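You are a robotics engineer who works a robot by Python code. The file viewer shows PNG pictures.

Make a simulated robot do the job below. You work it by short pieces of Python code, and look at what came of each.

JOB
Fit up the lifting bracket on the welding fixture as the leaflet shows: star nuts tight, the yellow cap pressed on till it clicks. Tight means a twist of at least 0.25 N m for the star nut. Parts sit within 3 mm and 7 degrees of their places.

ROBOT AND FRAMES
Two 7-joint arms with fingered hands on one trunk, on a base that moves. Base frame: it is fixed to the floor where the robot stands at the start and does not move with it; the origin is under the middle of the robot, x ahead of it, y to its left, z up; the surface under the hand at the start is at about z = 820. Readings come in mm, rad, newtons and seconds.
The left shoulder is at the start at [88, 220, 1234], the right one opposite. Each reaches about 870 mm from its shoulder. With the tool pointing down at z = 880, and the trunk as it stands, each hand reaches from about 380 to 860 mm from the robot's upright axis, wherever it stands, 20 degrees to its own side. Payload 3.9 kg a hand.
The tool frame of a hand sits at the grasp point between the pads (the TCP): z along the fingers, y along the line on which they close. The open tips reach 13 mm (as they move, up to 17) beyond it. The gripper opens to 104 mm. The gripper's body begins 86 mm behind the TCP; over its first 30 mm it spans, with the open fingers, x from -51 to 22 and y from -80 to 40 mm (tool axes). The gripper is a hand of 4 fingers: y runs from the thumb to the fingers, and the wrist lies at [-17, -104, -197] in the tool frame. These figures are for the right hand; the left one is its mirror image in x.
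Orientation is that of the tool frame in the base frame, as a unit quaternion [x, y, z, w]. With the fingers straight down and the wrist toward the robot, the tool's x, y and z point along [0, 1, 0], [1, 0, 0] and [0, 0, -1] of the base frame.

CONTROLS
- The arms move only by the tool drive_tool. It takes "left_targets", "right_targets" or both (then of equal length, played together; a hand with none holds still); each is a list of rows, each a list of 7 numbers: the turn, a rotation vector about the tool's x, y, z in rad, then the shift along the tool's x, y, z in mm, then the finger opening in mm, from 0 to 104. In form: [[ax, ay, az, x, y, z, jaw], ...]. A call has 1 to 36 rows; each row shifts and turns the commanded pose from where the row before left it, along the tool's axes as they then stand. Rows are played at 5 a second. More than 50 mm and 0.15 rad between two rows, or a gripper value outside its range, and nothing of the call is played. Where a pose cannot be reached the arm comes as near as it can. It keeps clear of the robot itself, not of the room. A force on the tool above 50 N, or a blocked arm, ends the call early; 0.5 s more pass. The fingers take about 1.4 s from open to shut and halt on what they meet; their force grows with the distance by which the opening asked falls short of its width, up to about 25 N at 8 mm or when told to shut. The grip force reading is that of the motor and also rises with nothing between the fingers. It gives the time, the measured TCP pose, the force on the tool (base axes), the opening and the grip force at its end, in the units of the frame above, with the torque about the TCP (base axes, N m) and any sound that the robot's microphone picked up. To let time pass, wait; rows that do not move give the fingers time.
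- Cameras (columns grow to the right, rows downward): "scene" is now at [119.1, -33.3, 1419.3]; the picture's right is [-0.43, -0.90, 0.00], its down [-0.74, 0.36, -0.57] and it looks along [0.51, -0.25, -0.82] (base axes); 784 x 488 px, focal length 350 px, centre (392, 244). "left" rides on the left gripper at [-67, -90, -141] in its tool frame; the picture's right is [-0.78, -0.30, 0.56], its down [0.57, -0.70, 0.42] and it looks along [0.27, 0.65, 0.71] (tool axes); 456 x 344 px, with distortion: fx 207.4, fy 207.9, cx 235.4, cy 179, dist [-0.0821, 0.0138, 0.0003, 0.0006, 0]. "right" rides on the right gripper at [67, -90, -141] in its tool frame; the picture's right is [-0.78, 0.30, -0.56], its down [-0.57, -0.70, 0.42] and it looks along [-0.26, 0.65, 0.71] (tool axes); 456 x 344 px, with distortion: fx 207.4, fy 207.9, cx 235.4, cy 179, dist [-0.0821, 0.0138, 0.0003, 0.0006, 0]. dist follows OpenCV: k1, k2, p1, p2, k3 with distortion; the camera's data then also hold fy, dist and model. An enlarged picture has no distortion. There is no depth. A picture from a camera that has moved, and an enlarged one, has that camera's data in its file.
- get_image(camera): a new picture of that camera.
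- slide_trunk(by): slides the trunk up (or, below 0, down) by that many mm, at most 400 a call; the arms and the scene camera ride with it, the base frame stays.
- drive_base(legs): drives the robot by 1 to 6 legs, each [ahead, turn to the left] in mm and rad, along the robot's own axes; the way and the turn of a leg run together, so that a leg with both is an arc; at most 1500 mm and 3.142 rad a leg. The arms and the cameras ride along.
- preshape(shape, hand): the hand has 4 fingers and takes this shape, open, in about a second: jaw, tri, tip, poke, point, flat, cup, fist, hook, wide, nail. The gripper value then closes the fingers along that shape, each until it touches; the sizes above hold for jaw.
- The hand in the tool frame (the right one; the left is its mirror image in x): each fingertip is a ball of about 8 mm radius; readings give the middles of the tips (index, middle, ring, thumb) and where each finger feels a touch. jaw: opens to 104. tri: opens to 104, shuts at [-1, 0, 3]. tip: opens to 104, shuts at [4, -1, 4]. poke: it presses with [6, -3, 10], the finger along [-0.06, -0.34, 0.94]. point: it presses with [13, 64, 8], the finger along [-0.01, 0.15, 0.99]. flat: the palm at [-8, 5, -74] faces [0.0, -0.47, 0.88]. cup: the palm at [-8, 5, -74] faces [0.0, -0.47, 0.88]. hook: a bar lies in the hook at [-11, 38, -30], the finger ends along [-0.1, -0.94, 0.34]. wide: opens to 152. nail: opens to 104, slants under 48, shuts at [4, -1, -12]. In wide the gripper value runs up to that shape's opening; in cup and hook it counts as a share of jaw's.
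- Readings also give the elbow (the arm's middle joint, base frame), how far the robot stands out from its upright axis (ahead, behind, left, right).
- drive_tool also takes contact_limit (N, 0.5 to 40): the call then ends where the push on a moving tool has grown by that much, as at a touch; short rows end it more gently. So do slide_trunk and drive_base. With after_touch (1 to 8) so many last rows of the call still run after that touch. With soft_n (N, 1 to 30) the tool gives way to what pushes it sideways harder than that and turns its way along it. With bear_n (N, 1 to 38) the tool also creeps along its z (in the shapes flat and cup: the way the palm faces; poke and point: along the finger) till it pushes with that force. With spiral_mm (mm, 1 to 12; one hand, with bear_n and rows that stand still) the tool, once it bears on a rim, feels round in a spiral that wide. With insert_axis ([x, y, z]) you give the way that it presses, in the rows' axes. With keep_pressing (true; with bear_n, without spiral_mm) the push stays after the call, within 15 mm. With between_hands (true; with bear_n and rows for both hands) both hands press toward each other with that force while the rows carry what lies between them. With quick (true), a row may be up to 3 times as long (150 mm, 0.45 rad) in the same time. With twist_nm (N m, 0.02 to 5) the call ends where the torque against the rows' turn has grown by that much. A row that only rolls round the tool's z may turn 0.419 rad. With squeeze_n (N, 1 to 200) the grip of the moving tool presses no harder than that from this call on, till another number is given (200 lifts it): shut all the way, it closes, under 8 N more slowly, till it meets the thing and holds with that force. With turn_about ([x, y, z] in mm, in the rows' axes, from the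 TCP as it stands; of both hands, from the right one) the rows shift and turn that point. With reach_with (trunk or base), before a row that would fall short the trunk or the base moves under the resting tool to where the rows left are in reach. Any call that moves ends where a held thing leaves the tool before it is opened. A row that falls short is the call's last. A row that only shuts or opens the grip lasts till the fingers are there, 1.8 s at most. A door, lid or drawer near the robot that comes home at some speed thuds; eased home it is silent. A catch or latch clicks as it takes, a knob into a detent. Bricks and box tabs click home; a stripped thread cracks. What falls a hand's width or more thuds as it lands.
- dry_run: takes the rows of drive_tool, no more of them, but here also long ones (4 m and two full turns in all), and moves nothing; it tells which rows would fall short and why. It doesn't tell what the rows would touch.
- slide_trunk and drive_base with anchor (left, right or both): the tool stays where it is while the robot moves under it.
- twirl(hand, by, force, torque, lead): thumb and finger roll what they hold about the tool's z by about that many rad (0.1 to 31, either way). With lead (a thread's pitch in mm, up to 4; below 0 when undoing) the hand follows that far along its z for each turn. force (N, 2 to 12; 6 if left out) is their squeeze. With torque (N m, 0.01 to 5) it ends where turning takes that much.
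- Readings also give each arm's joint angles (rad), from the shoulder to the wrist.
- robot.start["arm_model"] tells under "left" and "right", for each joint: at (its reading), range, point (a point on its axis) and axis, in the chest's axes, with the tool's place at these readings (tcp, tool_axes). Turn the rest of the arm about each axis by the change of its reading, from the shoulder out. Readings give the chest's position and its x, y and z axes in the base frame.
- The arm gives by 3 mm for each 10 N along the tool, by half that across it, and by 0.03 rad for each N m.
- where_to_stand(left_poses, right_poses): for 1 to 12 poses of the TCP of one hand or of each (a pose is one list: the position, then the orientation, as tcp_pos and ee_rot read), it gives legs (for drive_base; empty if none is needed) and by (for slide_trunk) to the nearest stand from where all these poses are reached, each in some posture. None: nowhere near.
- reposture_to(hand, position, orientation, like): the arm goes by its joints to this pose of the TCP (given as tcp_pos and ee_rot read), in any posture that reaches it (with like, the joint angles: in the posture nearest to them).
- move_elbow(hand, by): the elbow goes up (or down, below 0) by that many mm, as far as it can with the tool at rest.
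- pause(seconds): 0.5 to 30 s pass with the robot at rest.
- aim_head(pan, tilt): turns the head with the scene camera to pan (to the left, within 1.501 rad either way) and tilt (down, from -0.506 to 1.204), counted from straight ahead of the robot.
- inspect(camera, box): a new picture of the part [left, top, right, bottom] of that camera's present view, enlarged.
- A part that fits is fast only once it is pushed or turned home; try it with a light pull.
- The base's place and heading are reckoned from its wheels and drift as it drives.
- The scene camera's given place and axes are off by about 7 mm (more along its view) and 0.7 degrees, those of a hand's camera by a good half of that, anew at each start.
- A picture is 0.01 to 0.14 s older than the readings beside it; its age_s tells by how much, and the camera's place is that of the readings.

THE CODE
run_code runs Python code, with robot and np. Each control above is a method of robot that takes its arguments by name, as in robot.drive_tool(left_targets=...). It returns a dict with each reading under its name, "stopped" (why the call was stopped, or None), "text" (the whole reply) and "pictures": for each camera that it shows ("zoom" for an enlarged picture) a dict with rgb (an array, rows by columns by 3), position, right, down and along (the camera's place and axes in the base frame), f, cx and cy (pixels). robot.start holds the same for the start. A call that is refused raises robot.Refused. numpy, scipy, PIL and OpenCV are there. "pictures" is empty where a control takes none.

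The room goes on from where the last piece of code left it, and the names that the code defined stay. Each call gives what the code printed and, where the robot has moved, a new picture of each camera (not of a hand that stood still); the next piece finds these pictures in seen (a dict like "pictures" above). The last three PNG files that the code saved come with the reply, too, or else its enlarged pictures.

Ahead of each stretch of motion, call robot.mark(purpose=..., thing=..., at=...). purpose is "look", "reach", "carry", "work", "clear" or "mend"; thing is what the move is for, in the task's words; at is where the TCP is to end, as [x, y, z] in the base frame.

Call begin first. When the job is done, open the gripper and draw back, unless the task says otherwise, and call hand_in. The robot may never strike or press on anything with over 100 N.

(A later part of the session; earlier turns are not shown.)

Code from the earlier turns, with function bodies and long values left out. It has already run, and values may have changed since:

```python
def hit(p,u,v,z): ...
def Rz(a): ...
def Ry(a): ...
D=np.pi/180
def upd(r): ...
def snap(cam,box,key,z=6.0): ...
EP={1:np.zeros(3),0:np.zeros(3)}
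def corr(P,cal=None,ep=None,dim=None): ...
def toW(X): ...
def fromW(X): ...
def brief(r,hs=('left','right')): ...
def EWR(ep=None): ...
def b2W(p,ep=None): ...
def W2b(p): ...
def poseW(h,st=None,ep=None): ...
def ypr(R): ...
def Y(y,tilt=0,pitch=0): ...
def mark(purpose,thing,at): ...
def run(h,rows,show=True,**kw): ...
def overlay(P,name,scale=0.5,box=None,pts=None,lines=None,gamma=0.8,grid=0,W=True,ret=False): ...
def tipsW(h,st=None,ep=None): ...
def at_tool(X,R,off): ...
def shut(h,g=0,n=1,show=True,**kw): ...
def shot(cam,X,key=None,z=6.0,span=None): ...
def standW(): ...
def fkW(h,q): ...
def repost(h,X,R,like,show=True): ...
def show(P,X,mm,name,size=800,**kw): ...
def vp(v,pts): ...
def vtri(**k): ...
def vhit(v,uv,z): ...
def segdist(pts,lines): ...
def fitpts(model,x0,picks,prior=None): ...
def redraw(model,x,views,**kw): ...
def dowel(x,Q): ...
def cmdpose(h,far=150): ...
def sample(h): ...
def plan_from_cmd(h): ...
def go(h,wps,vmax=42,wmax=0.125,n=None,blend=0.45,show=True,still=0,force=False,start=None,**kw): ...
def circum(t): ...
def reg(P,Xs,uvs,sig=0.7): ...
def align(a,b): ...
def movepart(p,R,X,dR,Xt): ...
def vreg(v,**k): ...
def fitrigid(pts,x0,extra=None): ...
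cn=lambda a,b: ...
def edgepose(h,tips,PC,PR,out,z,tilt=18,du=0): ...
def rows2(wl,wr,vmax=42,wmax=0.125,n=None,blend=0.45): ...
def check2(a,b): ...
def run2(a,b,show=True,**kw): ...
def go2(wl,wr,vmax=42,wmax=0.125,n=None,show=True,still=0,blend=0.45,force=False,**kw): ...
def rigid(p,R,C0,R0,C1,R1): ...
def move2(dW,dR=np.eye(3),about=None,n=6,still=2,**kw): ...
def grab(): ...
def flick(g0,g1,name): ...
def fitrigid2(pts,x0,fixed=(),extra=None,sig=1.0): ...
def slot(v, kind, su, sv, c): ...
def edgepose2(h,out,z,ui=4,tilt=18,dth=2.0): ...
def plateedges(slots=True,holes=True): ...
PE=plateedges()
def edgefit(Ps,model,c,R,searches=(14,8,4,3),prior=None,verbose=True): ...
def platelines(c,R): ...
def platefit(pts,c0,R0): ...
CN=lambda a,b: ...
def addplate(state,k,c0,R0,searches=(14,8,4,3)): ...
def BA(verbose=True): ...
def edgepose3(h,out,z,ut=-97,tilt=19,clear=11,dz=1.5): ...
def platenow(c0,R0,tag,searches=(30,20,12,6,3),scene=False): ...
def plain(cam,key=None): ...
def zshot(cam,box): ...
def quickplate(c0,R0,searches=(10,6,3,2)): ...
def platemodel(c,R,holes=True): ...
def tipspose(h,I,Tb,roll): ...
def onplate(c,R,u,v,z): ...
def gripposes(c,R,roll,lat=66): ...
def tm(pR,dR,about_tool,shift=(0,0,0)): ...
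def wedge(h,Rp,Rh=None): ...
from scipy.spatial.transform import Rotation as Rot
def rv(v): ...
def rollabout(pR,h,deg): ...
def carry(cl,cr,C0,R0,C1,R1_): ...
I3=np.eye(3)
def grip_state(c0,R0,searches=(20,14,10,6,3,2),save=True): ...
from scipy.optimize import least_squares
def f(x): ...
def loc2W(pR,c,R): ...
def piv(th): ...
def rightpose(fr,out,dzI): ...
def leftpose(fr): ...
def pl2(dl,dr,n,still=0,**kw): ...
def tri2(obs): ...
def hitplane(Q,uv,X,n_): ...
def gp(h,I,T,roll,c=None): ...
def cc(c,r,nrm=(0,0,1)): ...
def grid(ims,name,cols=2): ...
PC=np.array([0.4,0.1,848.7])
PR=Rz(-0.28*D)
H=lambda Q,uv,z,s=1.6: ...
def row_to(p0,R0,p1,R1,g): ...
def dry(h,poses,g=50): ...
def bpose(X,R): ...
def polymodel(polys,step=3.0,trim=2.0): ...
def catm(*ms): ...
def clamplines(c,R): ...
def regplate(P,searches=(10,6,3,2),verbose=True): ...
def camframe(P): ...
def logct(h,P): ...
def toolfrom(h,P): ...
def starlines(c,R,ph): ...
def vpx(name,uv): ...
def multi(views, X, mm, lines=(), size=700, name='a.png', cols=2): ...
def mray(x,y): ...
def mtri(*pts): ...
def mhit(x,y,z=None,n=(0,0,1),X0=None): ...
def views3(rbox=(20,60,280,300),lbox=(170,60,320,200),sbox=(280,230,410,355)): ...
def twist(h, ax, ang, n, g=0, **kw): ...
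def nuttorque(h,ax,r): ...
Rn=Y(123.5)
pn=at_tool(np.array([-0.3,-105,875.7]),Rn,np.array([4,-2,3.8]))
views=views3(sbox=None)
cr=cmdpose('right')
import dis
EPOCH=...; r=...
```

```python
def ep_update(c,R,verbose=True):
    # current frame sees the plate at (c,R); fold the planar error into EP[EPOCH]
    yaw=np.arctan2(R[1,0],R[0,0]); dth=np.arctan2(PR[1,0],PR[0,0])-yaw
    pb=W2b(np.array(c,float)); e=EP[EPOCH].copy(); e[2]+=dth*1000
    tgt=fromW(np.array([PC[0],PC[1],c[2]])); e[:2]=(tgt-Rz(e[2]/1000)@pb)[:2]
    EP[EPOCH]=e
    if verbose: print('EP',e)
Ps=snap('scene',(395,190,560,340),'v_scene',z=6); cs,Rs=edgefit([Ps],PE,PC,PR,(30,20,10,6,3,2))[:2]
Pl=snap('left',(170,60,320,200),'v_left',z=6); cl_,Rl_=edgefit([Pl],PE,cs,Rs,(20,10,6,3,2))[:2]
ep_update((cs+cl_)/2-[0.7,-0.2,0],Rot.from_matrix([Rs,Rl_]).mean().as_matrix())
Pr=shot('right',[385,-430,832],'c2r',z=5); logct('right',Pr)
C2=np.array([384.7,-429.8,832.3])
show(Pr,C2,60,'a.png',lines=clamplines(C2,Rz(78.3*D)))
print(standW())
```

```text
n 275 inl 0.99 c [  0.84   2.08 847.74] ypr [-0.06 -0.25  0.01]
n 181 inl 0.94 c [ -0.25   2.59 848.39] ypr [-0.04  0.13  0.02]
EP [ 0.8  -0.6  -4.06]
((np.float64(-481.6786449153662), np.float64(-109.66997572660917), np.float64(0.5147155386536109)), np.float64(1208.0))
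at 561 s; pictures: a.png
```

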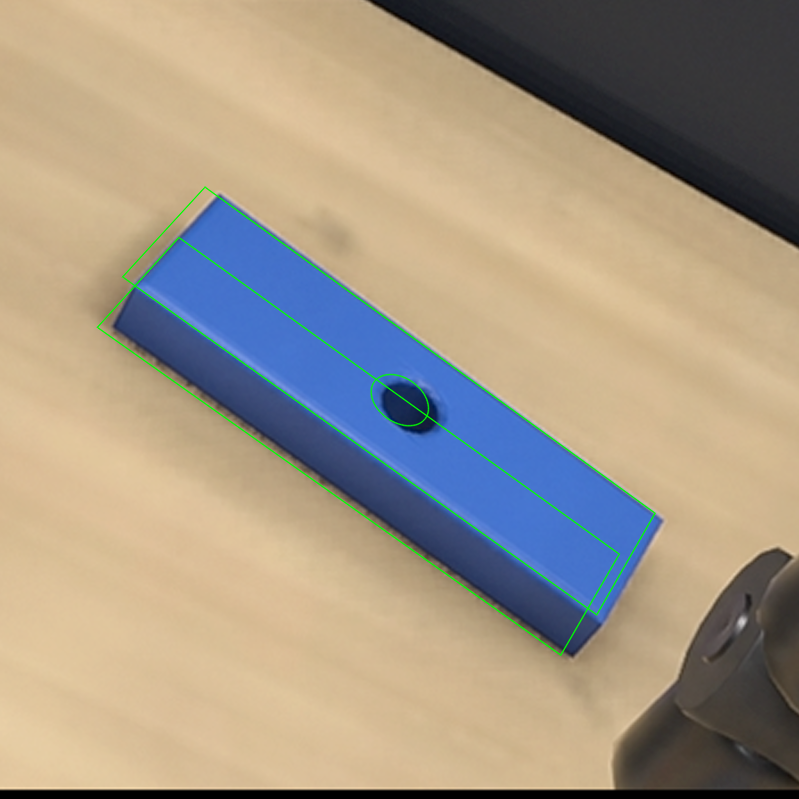

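```python
r=robot.preshape(shape='tri',hand='right'); upd(r)
Rg=Y(0,1); Pg=np.array([385.6,-435.8,833.0])
mark('reach','blue clamp',Pg)
print(dry('right',[([340,-450,900],Rg),(Pg+[0,0,25],Rg),(Pg,Rg)]))
r=go('right',[(np.array([335,-450,900.]),Rg,60),(Pg+[0,-2,28],Rg,46)])
Pr=shot('right',[385,-430,832],'c2r',z=4); logct('right',Pr)
C2=np.array([384.4,-431.6,832.3])
show(Pr,C2,60,'a.png',lines=clamplines(C2,Rz(78.3*D)))
Ps=snap('scene',(680,130,784,260),'v_scene',z=6); overlay(Ps,'b.png',scale=1)
```

```text
every row is in reach
t 569.0 stopped: None
right W [ 383.24 -440.42  864.3 ] yaw/tilt [0.03 1.37 0.17] F [-0.15 -0.16  0.3 ] T [0.02 0.01 0.02] gap 48.3 grip 0.0
   tips [[9.6, 30.6, 4.3], [-10.9, 31.0, 4.5], [-30.3, -7.1, -54.4], [0.2, -32.8, 3.3]] q [0.592, 0.944, -0.021, 0.67, 0.834, -0.892, -0.003]
   >> right joints allow a turn about the tool's z of: [0.873, -0.175]
at 569 s; pictures: scene, right, a.png, b.png
```

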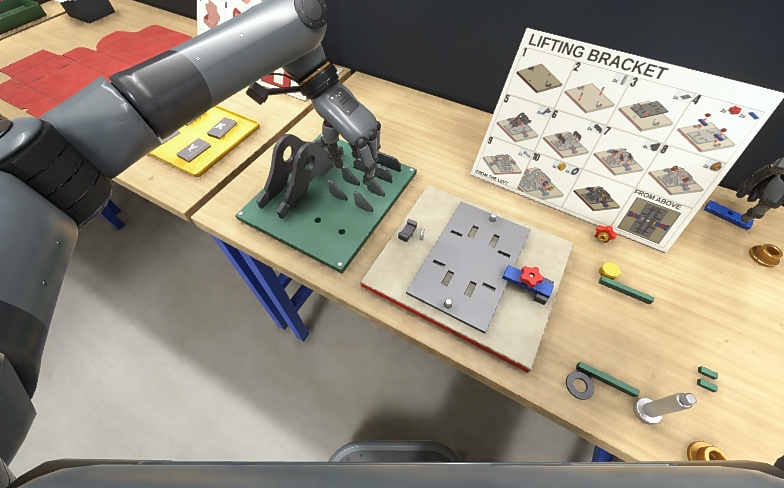

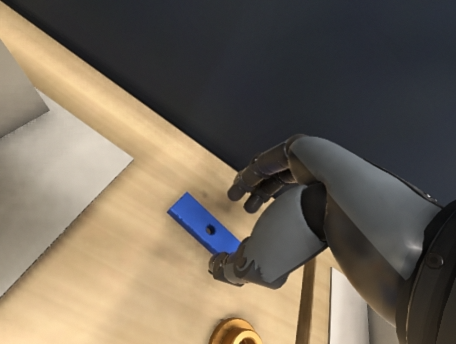

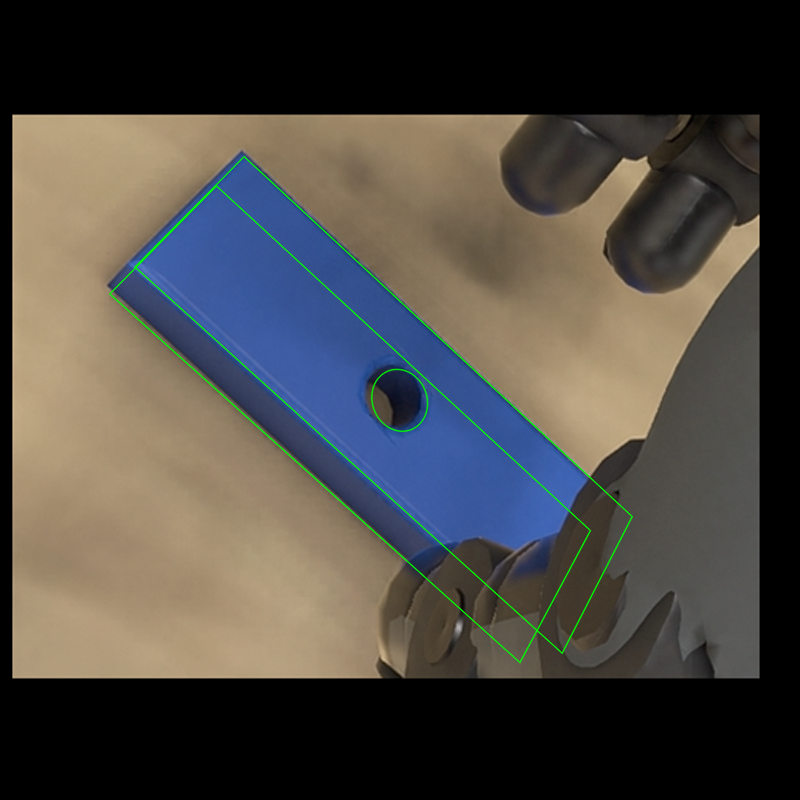

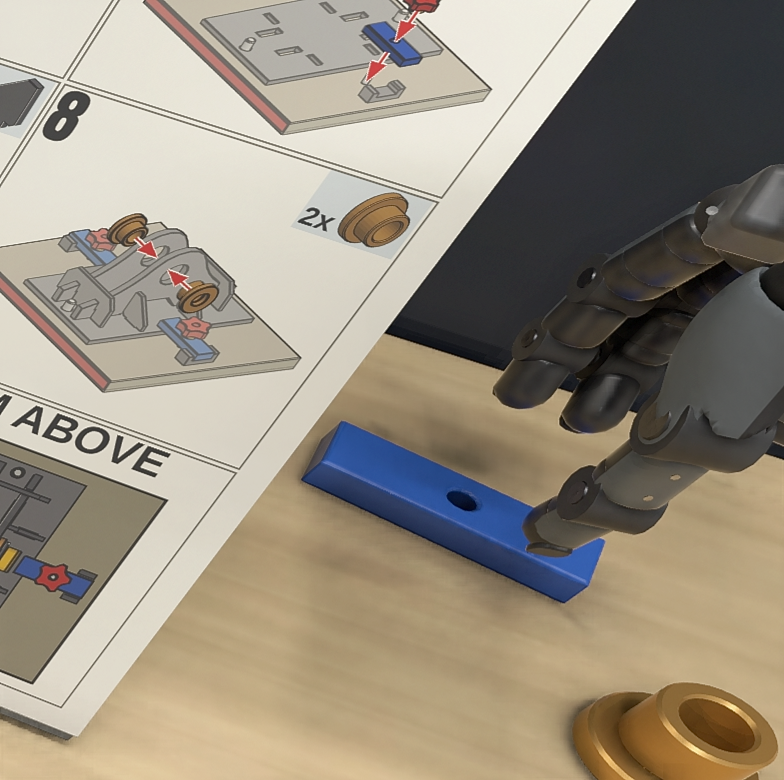

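```python
print(toolfrom('right',Pr)[0],cmdpose('right')[0])
Rg=Y(-6,0); Pg=np.array([387.5,-432.0,829.5])
r=go('right',[(Pg+[0,0,14],Rg,42),(Pg,Rg,40)],n=8,contact_limit=2.5)
print(cmdpose('right')[0],tipsW('right'))
```

```text
[ 383.16 -438.85  864.71] [ 384.31 -437.77  861.46]
t 571.3 stopped: stopped in row 8 (right hand): the force on the tool changed by as much as was asked; the commanded pose now lies on the row's line, as far along as the tool got
right W [ 387.28 -434.1   833.8 ] yaw/tilt [-6.1   0.1  -0.06] F [ 0.26 -0.12  0.1 ] T [-0.02  0.02 -0.01] gap 40.9 grip 0.1
   tips [[8.4, 28.2, 4.1], [-11.5, 27.9, 3.7], [-30.3, -7.1, -54.4], [-0.2, -29.1, 2.6]] q [0.632, 0.883, -0.082, 0.576, 0.712, -0.803, 0.155]
   >> right joints allow a turn about the tool's z of: [0.698, -0.175]
   >> stopped in row 8 (right hand): the force on the tool changed by as much as was asked; the commanded pose now lies on the row's line, as far along as the tool got
[ 387.25 -431.98  833.16] [[ 416.21 -428.74  829.74]
 [ 413.8  -448.5   830.11]
 [ 376.93 -463.56  888.14]
 [ 358.32 -431.21  831.17]]
at 571 s; pictures: scene, right
```

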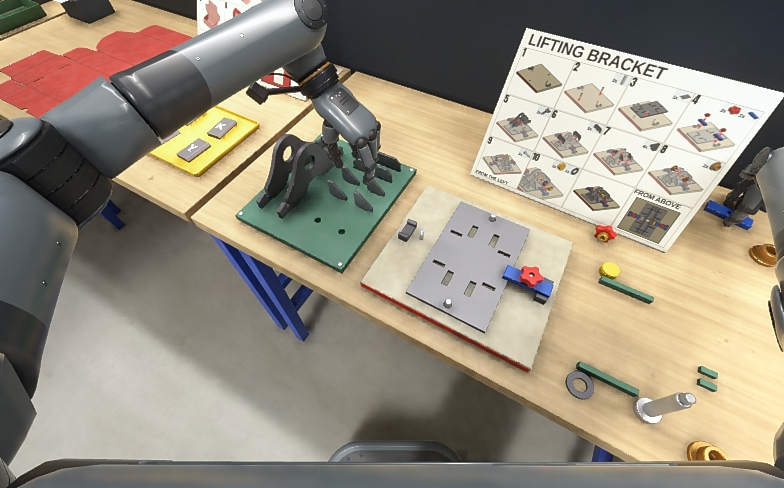

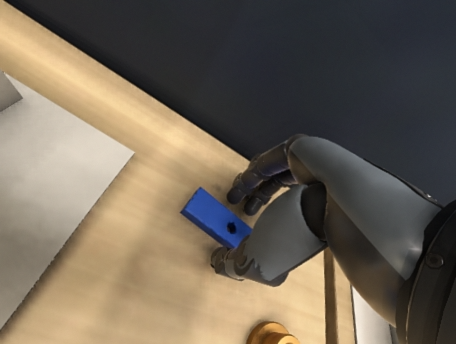

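```python
cr=cmdpose('right')
r=go('right',[(cr[0]+[0,0,-1.3],cr[1],0)],n=2,still=7,squeeze_n=14)
Pr=shot('right',[385,-430,832],'c2r',z=4); logct('right',Pr)
show(Pr,C2,60,'a.png',lines=clamplines(C2,Rz(84*D)))
print(tipsW('right'))
```

```text
t 573.8 stopped: None
right W [ 387.63 -434.19  833.8 ] yaw/tilt [-6.2   0.14 -0.22] F [ 0.99 -1.23  1.6 ] T [-0.   -0.02  0.  ] gap 23.7 grip 13.9
   tips [[9.4, 20.3, 3.9], [-11.2, 19.8, 3.3], [-29.8, -5.4, -64.4], [-0.3, -17.8, 2.1]] q [0.63, 0.883, -0.08, 0.578, 0.712, -0.801, 0.155]
   >> left_mean force: [0.04, 0.07, 0.19]
   >> right_mean force: [0.65, -0.71, 0.69]
   >> right_touch: [[9.4, 14.1, 4.5], [-10.4, 13.0, 2.9], -, [0.3, -11.9, 1.9]]
   >> right joints allow a turn about the tool's z of: [0.698, -0.175]
[[ 408.84 -427.02  830.  ]
 [ 406.12 -447.45  830.55]
 [ 378.78 -463.35  898.11]
 [ 369.91 -432.56  831.63]]
at 574 s; pictures: scene, right, a.png
```

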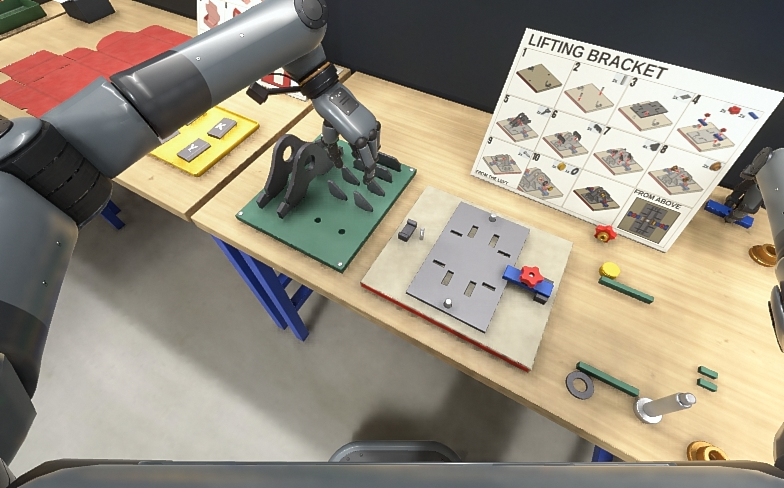

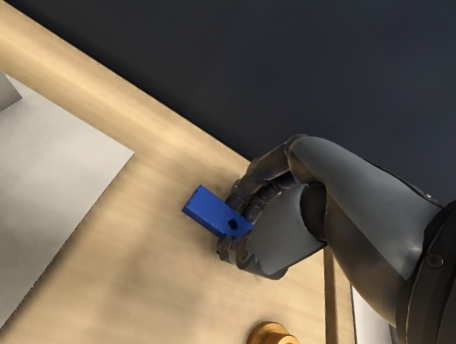

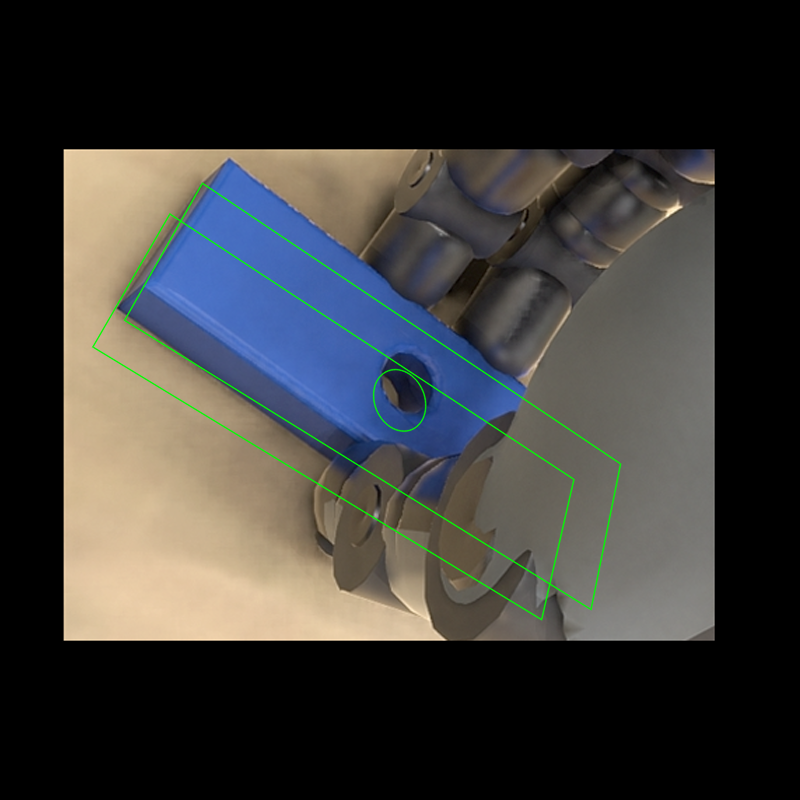

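```python
def ahit(uv,z,name='a'):
    Q,p_=vpx(name,uv); return hit(Q,*p_,z)
hc=ahit((407,384),832.3); a1=ahit((230,158),831.8); a2=ahit((525,388),831.8)
ang=np.arctan2(*(a1-a2)[[1,0]]); print(hc,a1,a2,np.degrees(ang))
o,Rc=camframe(Pr); part_cam=Rc.T@(hc-o); partR_cam=Rc.T@Rz(ang)
pt_,Rt_=toolfrom('right',Pr); offc=Rt_.T@(hc-pt_); Rrel=Rt_.T@Rz(ang); print(offc)
Rp=Rz(90*D)@Rrel.T; pt=np.array([0,105,891.])-Rp@offc; print(pt,ypr(Rp))
cr=cmdpose('right')
mark('carry','blue clamp',pt)
r=go('right',[(cr[0]+[0,-1,20],cr[1],0)],n=4)
if r['right_finger_gap']>18:
    r=go('right',[(np.array([350,-442,890.]),Y(0),0),(np.array([230,-430,915.]),Y(0),0),(np.array([70,-200,925.]),Rp,0),(np.array([5,70,915.]),Rp,0),(pt,Rp,0)],vmax=36)
    Pr=snap('right',(100,120,456,344),'c2r',z=3); overlay(Pr,'a.png',scale=1)
```

```text
[ 387.33 -432.11  832.3 ] [ 407.92 -393.7   831.8 ] [ 396.89 -453.68  831.8 ] 79.57917116341474
[2.54 0.21 0.73]
[ -0.03 102.45 891.72] [ 4.19  0.08 -0.26]
t 575.2 stopped: None
right W [ 386.97 -434.43  851.7 ] yaw/tilt [-6.1   0.1  -0.06] F [ 0.81 -0.44 -2.9 ] T [ 0.02 -0.    0.  ] gap 23.0 grip 14.1
   tips [[9.4, 20.3, 3.9], [-11.2, 19.8, 3.3], [-29.8, -5.4, -64.4], [-0.3, -17.8, 2.1]] q [0.6, 0.908, -0.058, 0.66, 0.702, -0.859, 0.182]
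   >> right_touch: [[9.4, 14.2, 4.1], [-11.6, 12.8, 3.0], -, [-0.5, -12.4, 1.8]]
   >> right joints allow a turn about the tool's z of: [0.698, -0.175]
t 580.5 stopped: None
right W [ -0.78 103.14 891.7 ] yaw/tilt [ 3.98  0.02 -0.16] F [-0.28 -0.11 -1.7 ] T [ 0.02 -0.    0.  ] gap 22.5 grip 13.9
   tips [[7.6, 18.9, 3.7], [-11.0, 17.5, 2.4], [-30.2, -3.5, -63.4], [-0.3, -19.1, 3.1]] q [0.443, 0.298, -0.84, 1.908, -0.113, -1.822, 1.337]
   >> right_touch: [[8.8, 13.5, 4.3], [-10.1, 13.1, 2.8], -, [-0.1, -12.9, 3.6]]
   >> right joints allow a turn about the tool's z of: [0.349, -3.84]
at 580 s; pictures: scene, right, a.png
```

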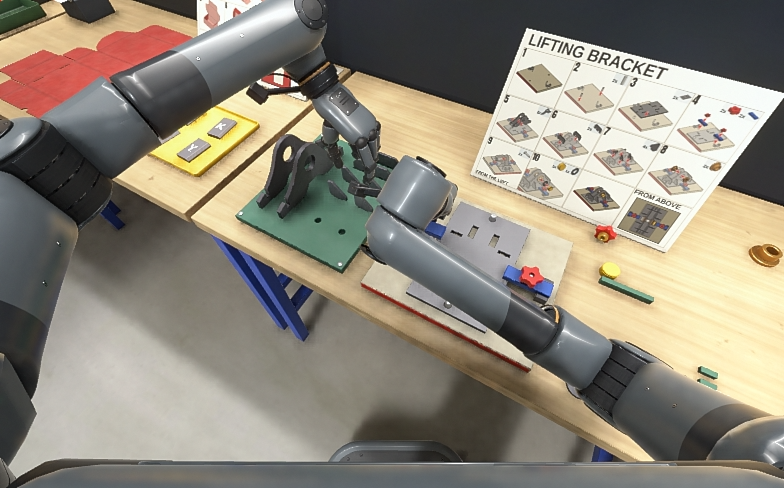

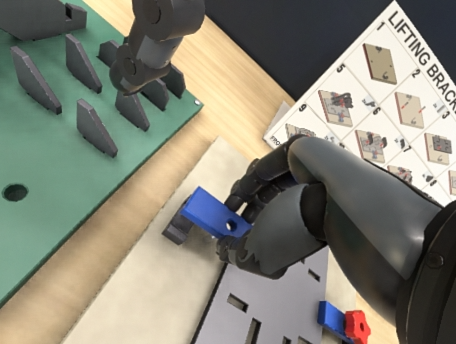

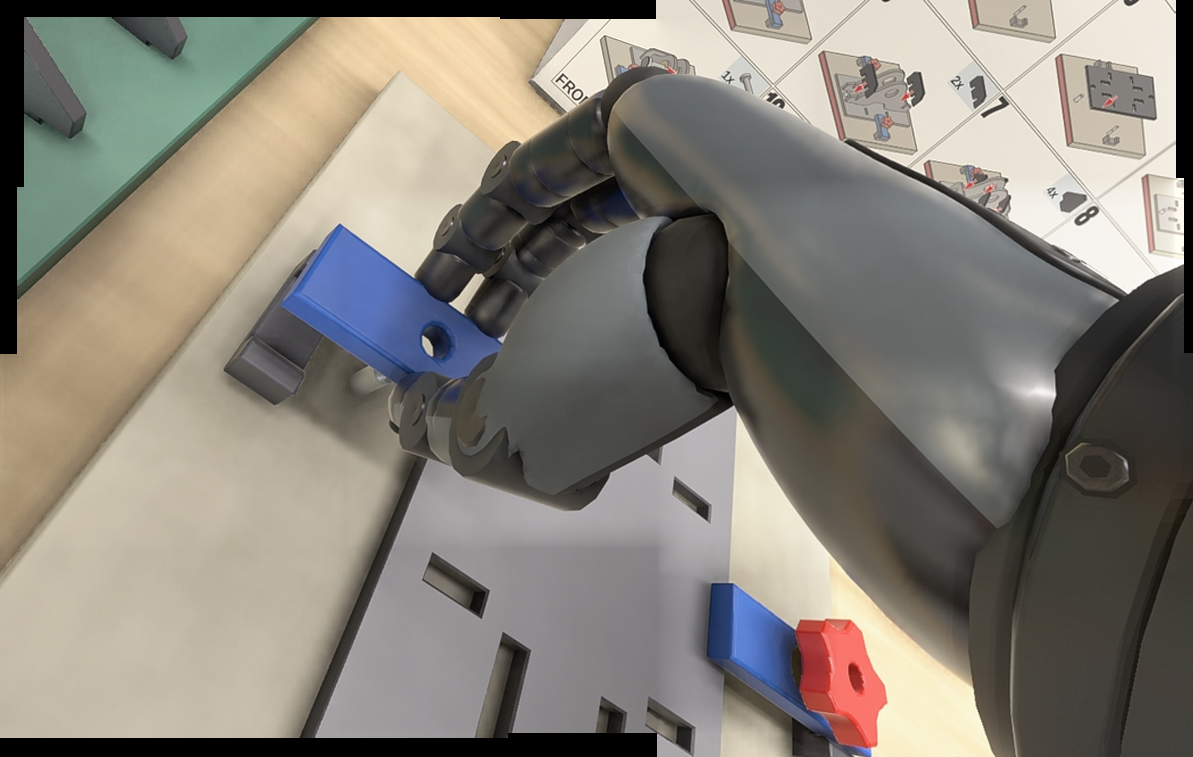

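```python
views=views3(rbox=(130,150,380,344),lbox=(170,60,320,230),sbox=(395,190,560,340))
o,Rc=camframe(views[0][0]); f=views[0][1]
Xc=f(o+Rc@part_cam); Rcl=np.array([f(o+Rc@part_cam+Rc@partR_cam[:,i])-Xc for i in range(3)]).T
print(Xc,Rot.from_matrix(Rcl).as_euler('ZYX',degrees=True))
blk=np.array([[-21.7,124.5,857],[-21.7,143.8,857],[-14.4,143.8,857],[-14.4,124.5,857],[-21.7,124.5,857]])
multi(views,np.array([0,105,875.]),55,clamplines(Xc,Rcl)+[cc([0,105,874],2.8),cc([0,105,840.7],4),blk,blk*[-1,1,1]],size=750)
```

```text
n 110 inl 1.00 c [ -0.2   -1.78 848.35] ypr [-0.42 -0.1   0.28]
n 169 inl 0.88 c [  0.23   1.53 849.49] ypr [-0.35  0.24  0.21]
n 183 inl 1.00 c [  1.62  -0.18 847.34] ypr [-0.29 -0.39 -0.01]
[  0.22 106.15 891.41] [89.94  0.26  0.11]
at 580 s; pictures: a.png
```

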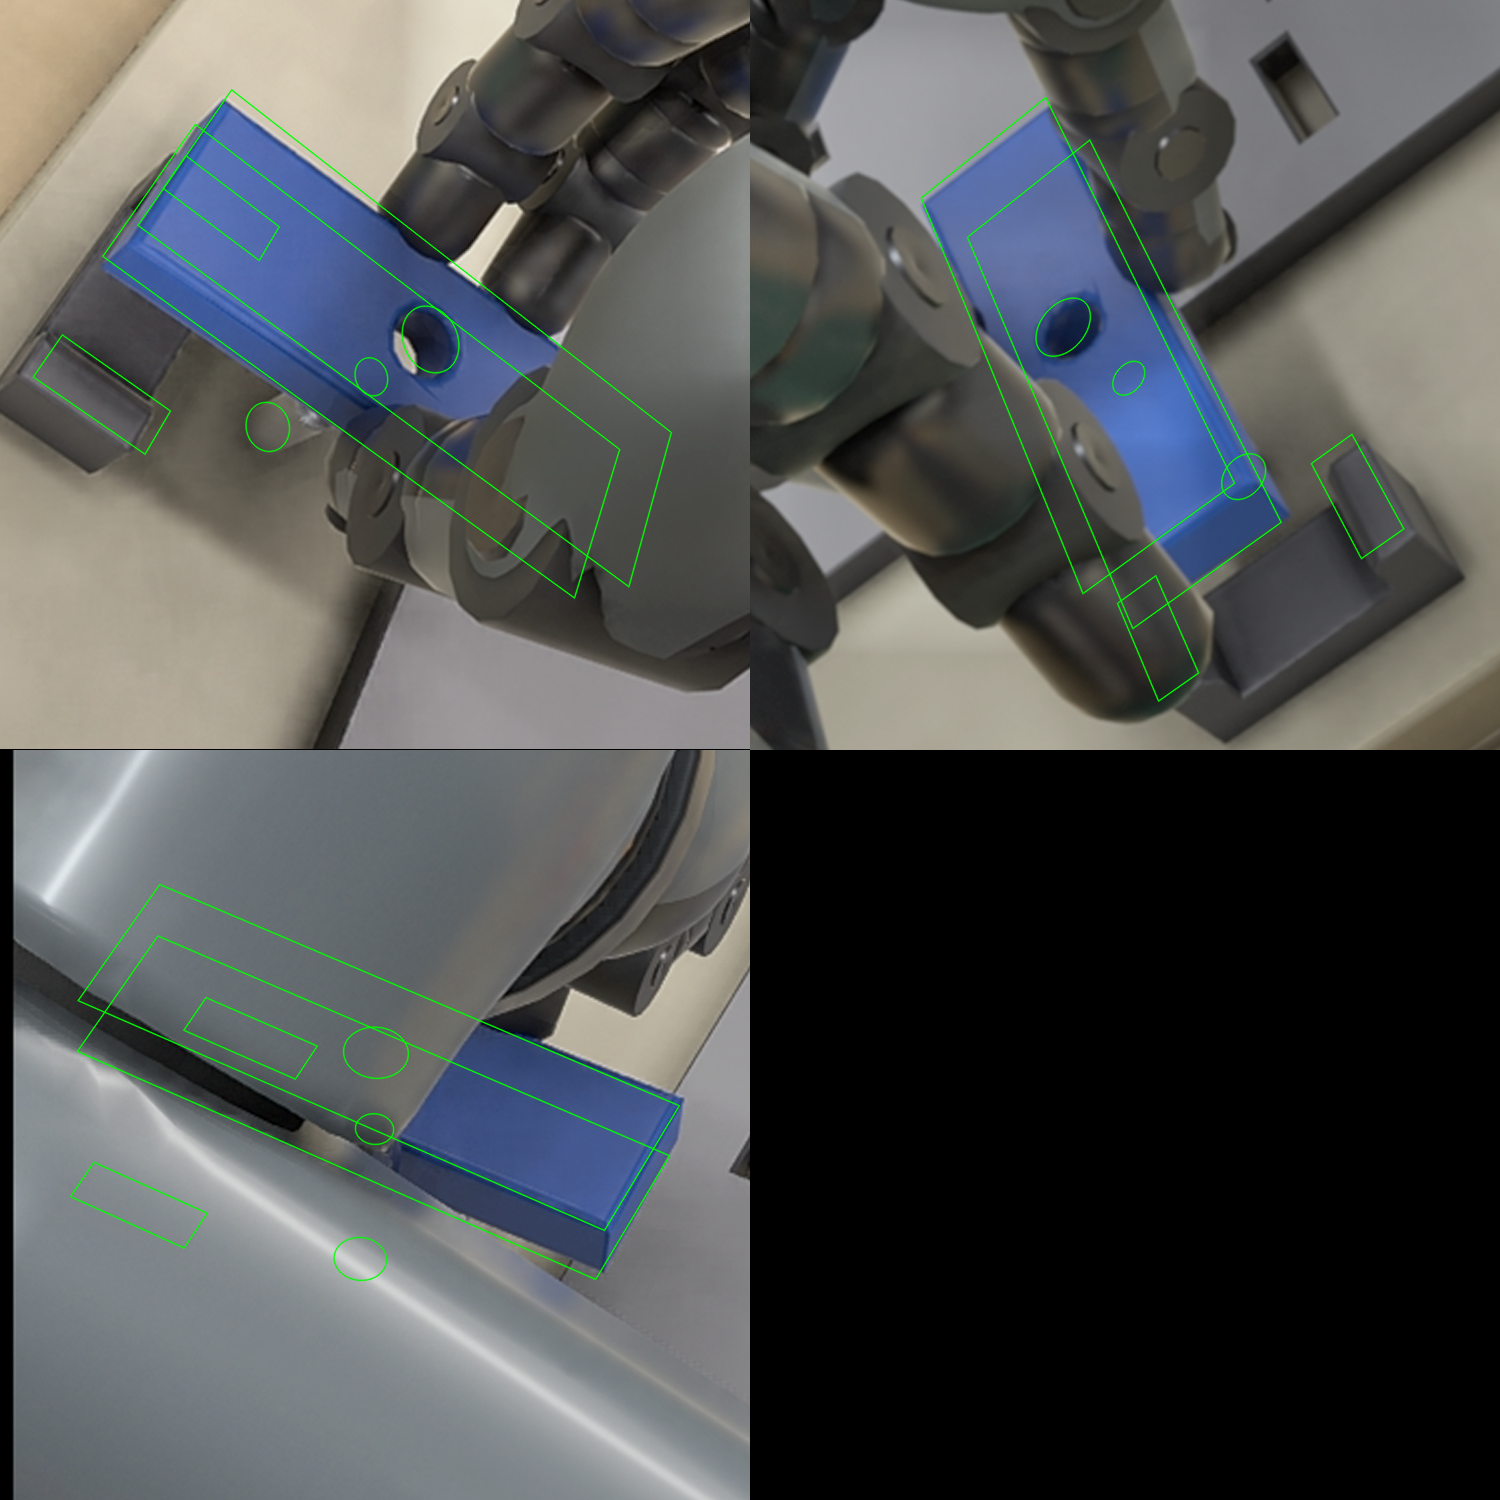

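```python
def mfit(picks,c0,R0,wrot=0.0):
    rays=[(np.array(Xl,float),)+mray(*uv) for Xl,uv in picks]
    def f(x):
        R=rv(x[3:])@R0; out=[]
        for Xl,o,d in rays:
            e=c0+x[:3]+R@Xl-o; out+=list(e-(e@d)*d)
        return out+list(np.array(wrot)*x[3:])
    s=least_squares(f,np.zeros(6)); R=rv(s.x[3:])@R0
    print('fit',c0+s.x[:3],Rot.from_matrix(R).as_euler('ZYX',degrees=True),'res',np.round(np.linalg.norm(s.fun[:-3].reshape(-1,3),axis=1),2))
    return c0+s.x[:3],R
Xc,Rcl=mfit([((0,0,0),(424,345)),((0,0,0),(1070,322)),((41.5,-12,-0.3),(226,101)),((-41.5,12,-0.3),(1048,108)),((-41.5,-12,-0.3),(924,205)),((-41.5,-12,-0.3),(683,1099)),((-41.5,12,-0.3),(608,1225))],Xc,Rcl,wrot=[20,20,0])
cr=cmdpose('right')
dyaw=np.pi/2-np.arctan2(Rcl[1,0],Rcl[0,0])
p1,R1=movepart(cr[0],cr[1],Xc,Rz(dyaw),np.array([0,105,Xc[2]-3]))
p2=p1+[0,0,-(Xc[2]-3-860.7)-1.5]; print(p1-cr[0],np.degrees(dyaw))
r=go('right',[(p1,R1,0),(p2,R1,0)],n=10,contact_limit=6)
views=views3(rbox=(130,150,380,344),lbox=(170,60,320,230),sbox=None)
multi(views,np.array([0,105,860.]),55,clamplines(np.array([0,105,860.7]),Rz(90*D))+[cc([0,105,874],2.8)],size=750)
```

```text
fit [ -0.32 106.02 891.07] [91.89 -0.03 -1.36] res [0.7  0.63 0.41 0.76 0.19 1.35 0.45]
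[ 0.21 -1.06 -3.  ] -1.8861838546157101
t 582.1 stopped: stopped in row 6 (right hand): the force on the tool changed by as much as was asked; the commanded pose now lies on the row's line, as far along as the tool got
right W [  0.71 102.85 888.6 ] yaw/tilt [ 2.42  0.12 -0.23] F [ 0.34  0.23 -2.6 ] T [ 0.   -0.01  0.  ] gap 22.7 grip 13.6
   tips [[7.6, 18.9, 3.7], [-11.0, 17.5, 2.4], [-30.2, -3.5, -63.4], [-0.3, -19.1, 3.1]] q [0.438, 0.288, -0.84, 1.89, -0.127, -1.827, 1.356]
   >> right_touch: [[9.3, 14.2, 4.4], [-10.8, 12.3, 2.9], -, [0.0, -13.6, 4.1]]
   >> right joints allow a turn about the tool's z of: [0.349, -3.84]
   >> stopped in row 6 (right hand): the force on the tool changed by as much as was asked; the commanded pose now lies on the row's line, as far along as the tool got
n 114 inl 0.96 c [ -0.06  -1.81 849.53] ypr [-0.36 -0.01  0.03]
n 162 inl 0.88 c [ -0.02   2.89 851.06] ypr [-0.27  0.08  0.45]
at 582 s; pictures: scene, right, a.png
```

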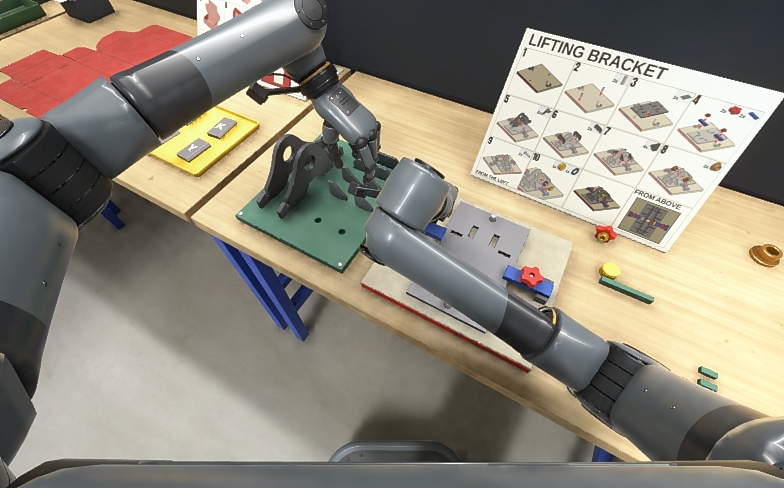

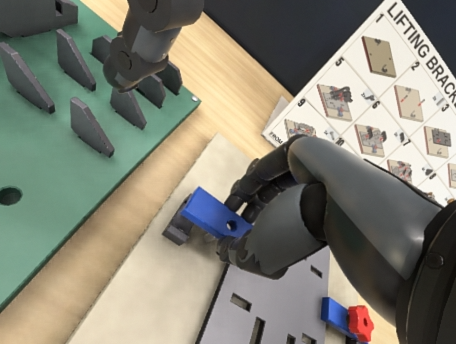

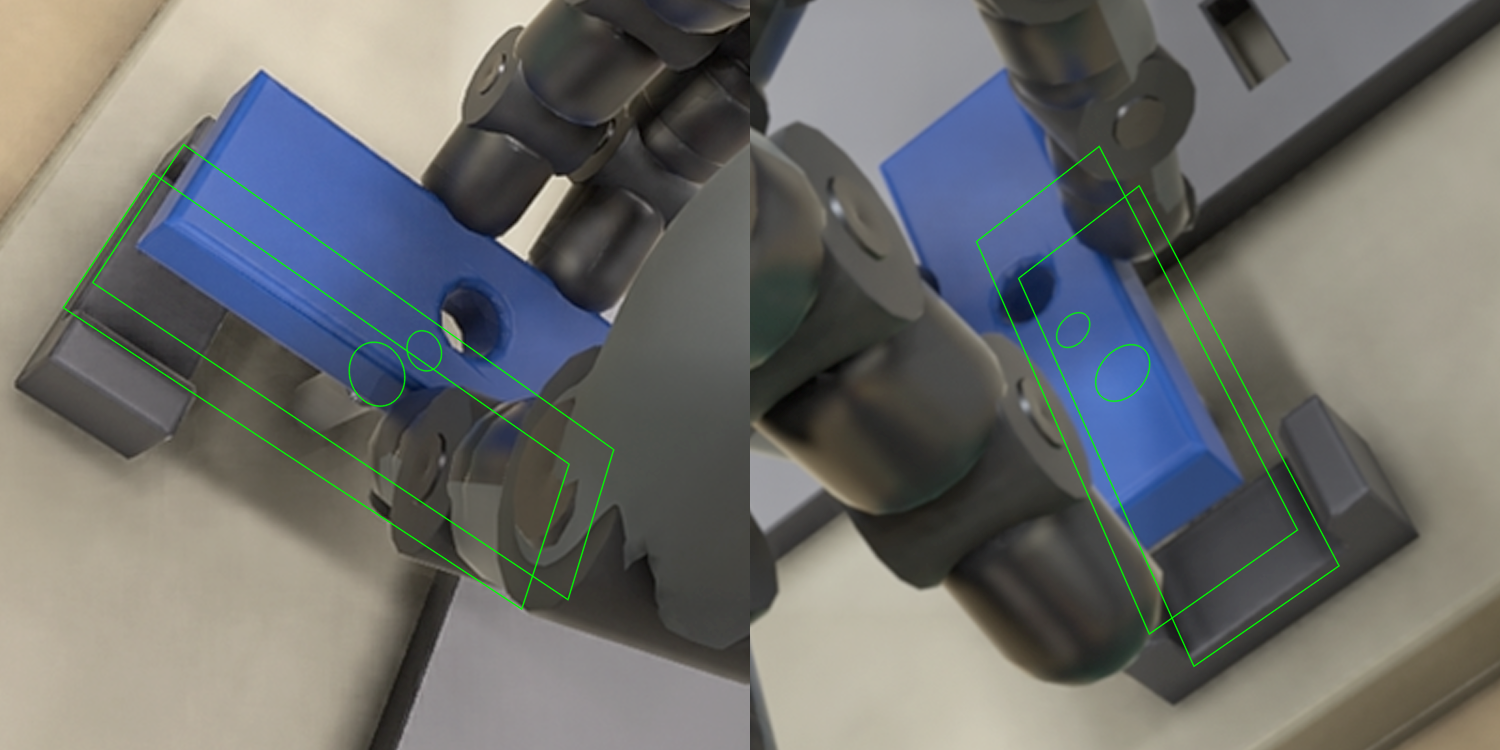

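```python
print(cmdpose('right')[0],p1,p2)
Pr,f,fi=views[0]
tp,tR=toolfrom('right',Pr); print('tcp true',f(tp))
ztop=f(tp+tR@offc)[2]; print('hole by right at known height',mhit(472,324,ztop),'stud base',mhit(318,405,840.7))
for nm,uv,z in (('blk outer-near bottom',(16,385),840.7),('blk inner-near bottom',(130,459),840.7),('L view outer-near bottom',(1417,535),840.7),('L view outer-far bottom',(1174,703),840.7),('L inner-near top',(1316,396),857)):
    print(nm,mhit(*uv,z))
print('hole by left',mhit(1026,290,ztop))
multi(views[:1],np.array([0,105,858.]),25,[cc([0,105,874],2.8),cc([0,105,840.7],4),cc([0,105,860],4)],size=900,cols=1)
```

```text
[  0.88 101.72 887.19] [  1.03 101.56 888.55] [  1.03 101.56 859.68]
tcp true [  0.76 103.29 888.19]
hole by right at known height [ -0.37 105.73 887.46] stud base [  0.27 104.47 840.7 ]
blk outer-near bottom [-22.   145.59 840.7 ]
blk inner-near bottom [-22.18 126.34 840.7 ]
L view outer-near bottom [-22.51 144.45 840.7 ]
L view outer-far bottom [ 20.14 144.52 840.7 ]
L inner-near top [-22.7  126.97 857.  ]
hole by left [ -0.42 106.63 887.46]
at 582 s; pictures: scene, a.png
```

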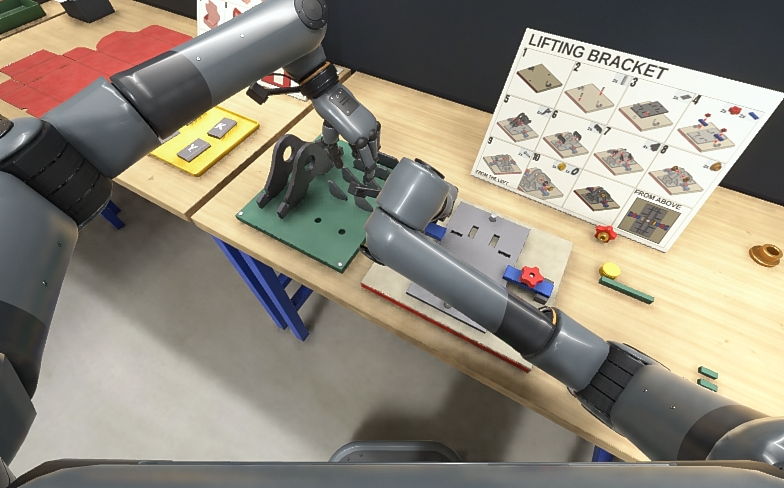

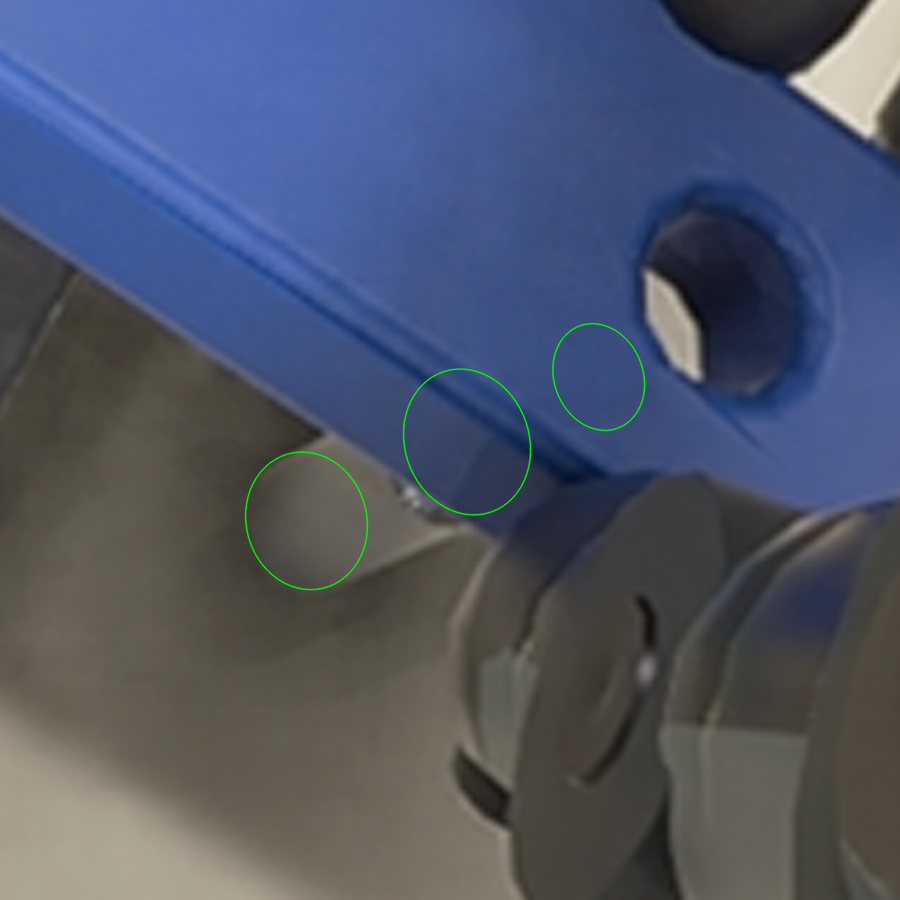

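```python
cr=cmdpose('right')
p1=cr[0]+[-0.4,-0.7,-2]; p2=np.array([p1[0],p1[1],859.0])
r=go('right',[(p1,cr[1],0),(p2,cr[1],0)],n=10,contact_limit=12)
views=views3(rbox=(130,150,380,344),lbox=(170,60,320,230),sbox=None)
multi(views,np.array([0,105,860.]),55,clamplines(np.array([0,105,860.7]),Rz(90*D))+[cc([0,105,874],2.8)],size=750)
```

```text
t 584.4 stopped: None
right W [  1.81 102.2  862.  ] yaw/tilt [ 2.74  0.28 -0.2 ] F [-2.96  1.35  3.6 ] T [-0.03  0.12  0.03] gap 22.3 grip 13.8
   tips [[8.7, 18.4, 3.5], [-11.0, 17.5, 2.4], [-30.2, -3.5, -63.4], [-0.3, -19.1, 3.1]] q [0.407, 0.293, -0.86, 1.848, -0.147, -1.761, 1.381]
   >> right_touch: [[8.5, 12.5, 2.6], [-10.8, 12.0, 3.0], -, [0.5, -12.9, 3.2]]
   >> right joints allow a turn about the tool's z of: [0.524, -3.665]
n 99 inl 0.97 c [  0.61  -3.04 848.34] ypr [-0.34 -0.02  0.13]
n 147 inl 0.91 c [  1.87  -0.05 848.97] ypr [-0.2   0.11  0.12]
at 584 s; pictures: scene, right, a.png
```

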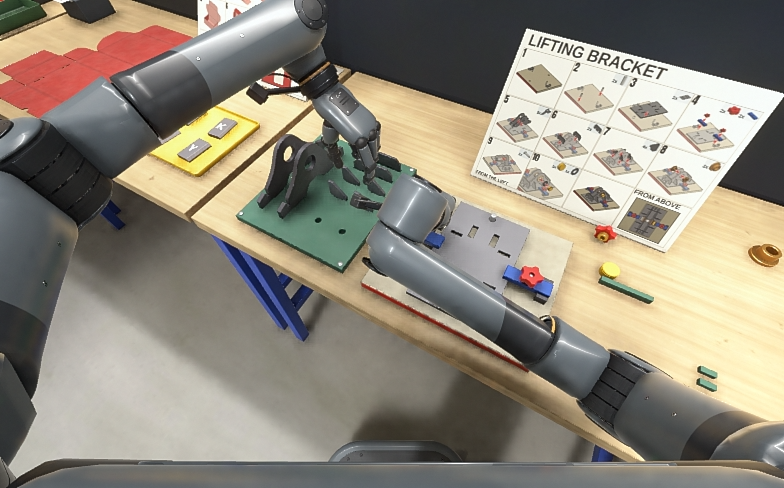

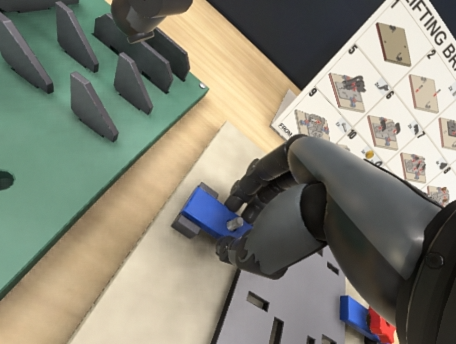

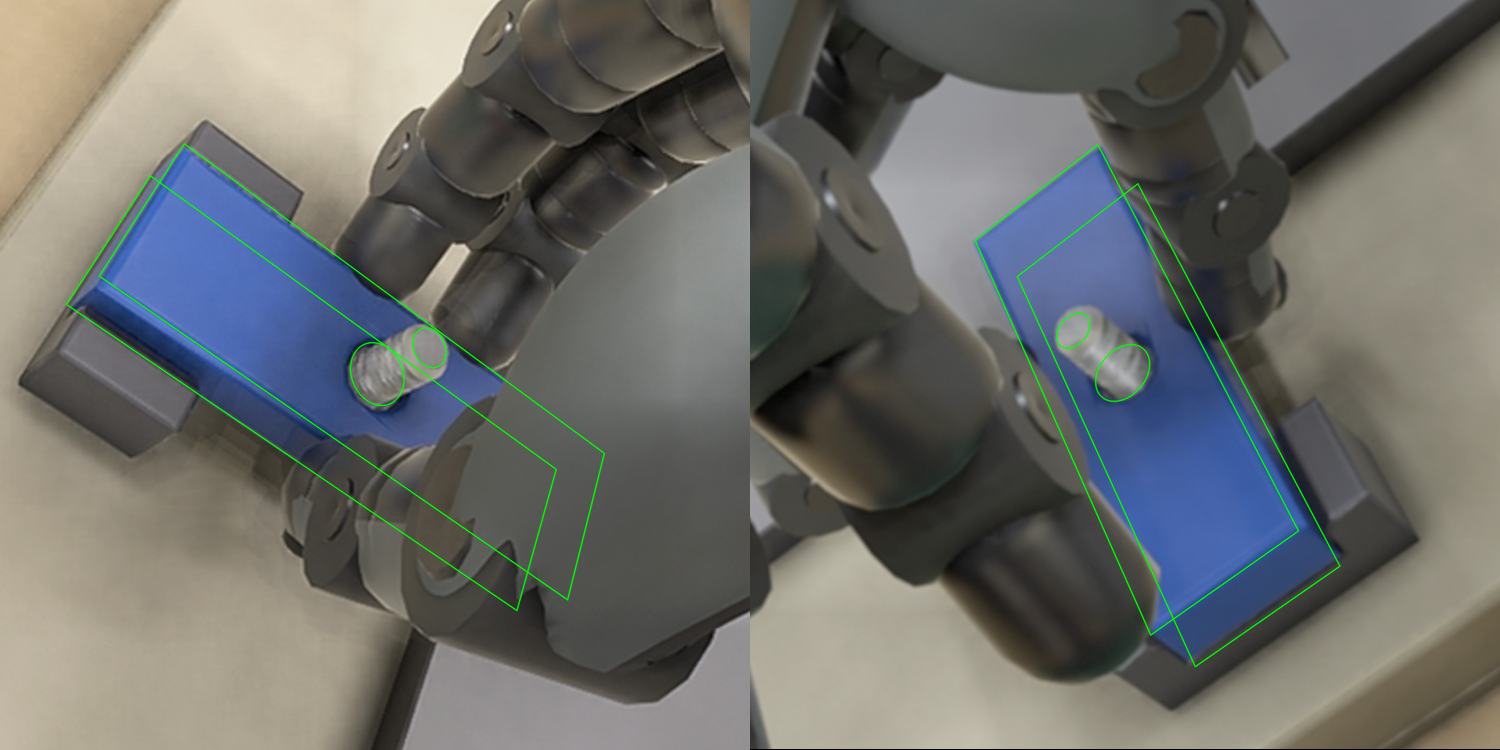

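```python
cr=cmdpose('right')
mark('clear','blue clamp',cr[0]+[0,0,45])
r=go('right',[(cr[0]+[0,0,1.5],cr[1],42)],n=2,show=False)
Rk=Ry(-8*D)@Y(79.5); PK=np.array([4,-2,4.0]); N2=np.array([197.7,-206.6,837.0])
pk=at_tool(N2,Rk,PK); print(pk,Rk[:,2])
mark('mend','star nut',pk)
r=go('right',[(cr[0]+[0,0,45],cr[1],50),(np.array([70,-60,935.]),Y(35),70),(pk+[-22,0,62],Rk,85)],show=False)
r=robot.preshape(shape='tip',hand='right'); upd(r); brief(r,('right',))
Pr=shot('right',N2,'n2r',z=5); logct('right',Pr); Ps=shot('scene',N2,'n2s',z=6); Pl=shot('left',N2,'n2l',z=6)
idf=lambda X: np.array(X,float)
Rnut=np.array([[0,0,1],[0,-1,0],[1,0,0.]]).T; Rnut=np.array([[0,0,1],[0,-1,0],[1,0,0.]])
views=[(Pr,idf,idf),(Ps,idf,idf)]
multi(views,N2,32,starlines(np.array([202.7,-206.6,837.6]),Rnut,0),size=750)
```

```text
[ 201.4  -205.36  841.56] [ 0.14  0.   -0.99]
t 591.0 stopped: None
right W [ 180.89 -203.59  902.5 ] yaw/tilt [79.4  -7.81 -1.46] F [-0.2  -0.61 -0.3 ] T [-0.02  0.   -0.01] gap 102.3 grip 0.0
   tips [[12.3, 55.3, 4.3], [-10.8, -3.1, -43.5], [-30.2, -7.4, -53.3], [0.0, -59.7, 0.8]] q [0.007, 1.059, 0.051, 1.845, 1.415, -1.148, -0.742]
at 591 s; pictures: scene, right, a.png
```

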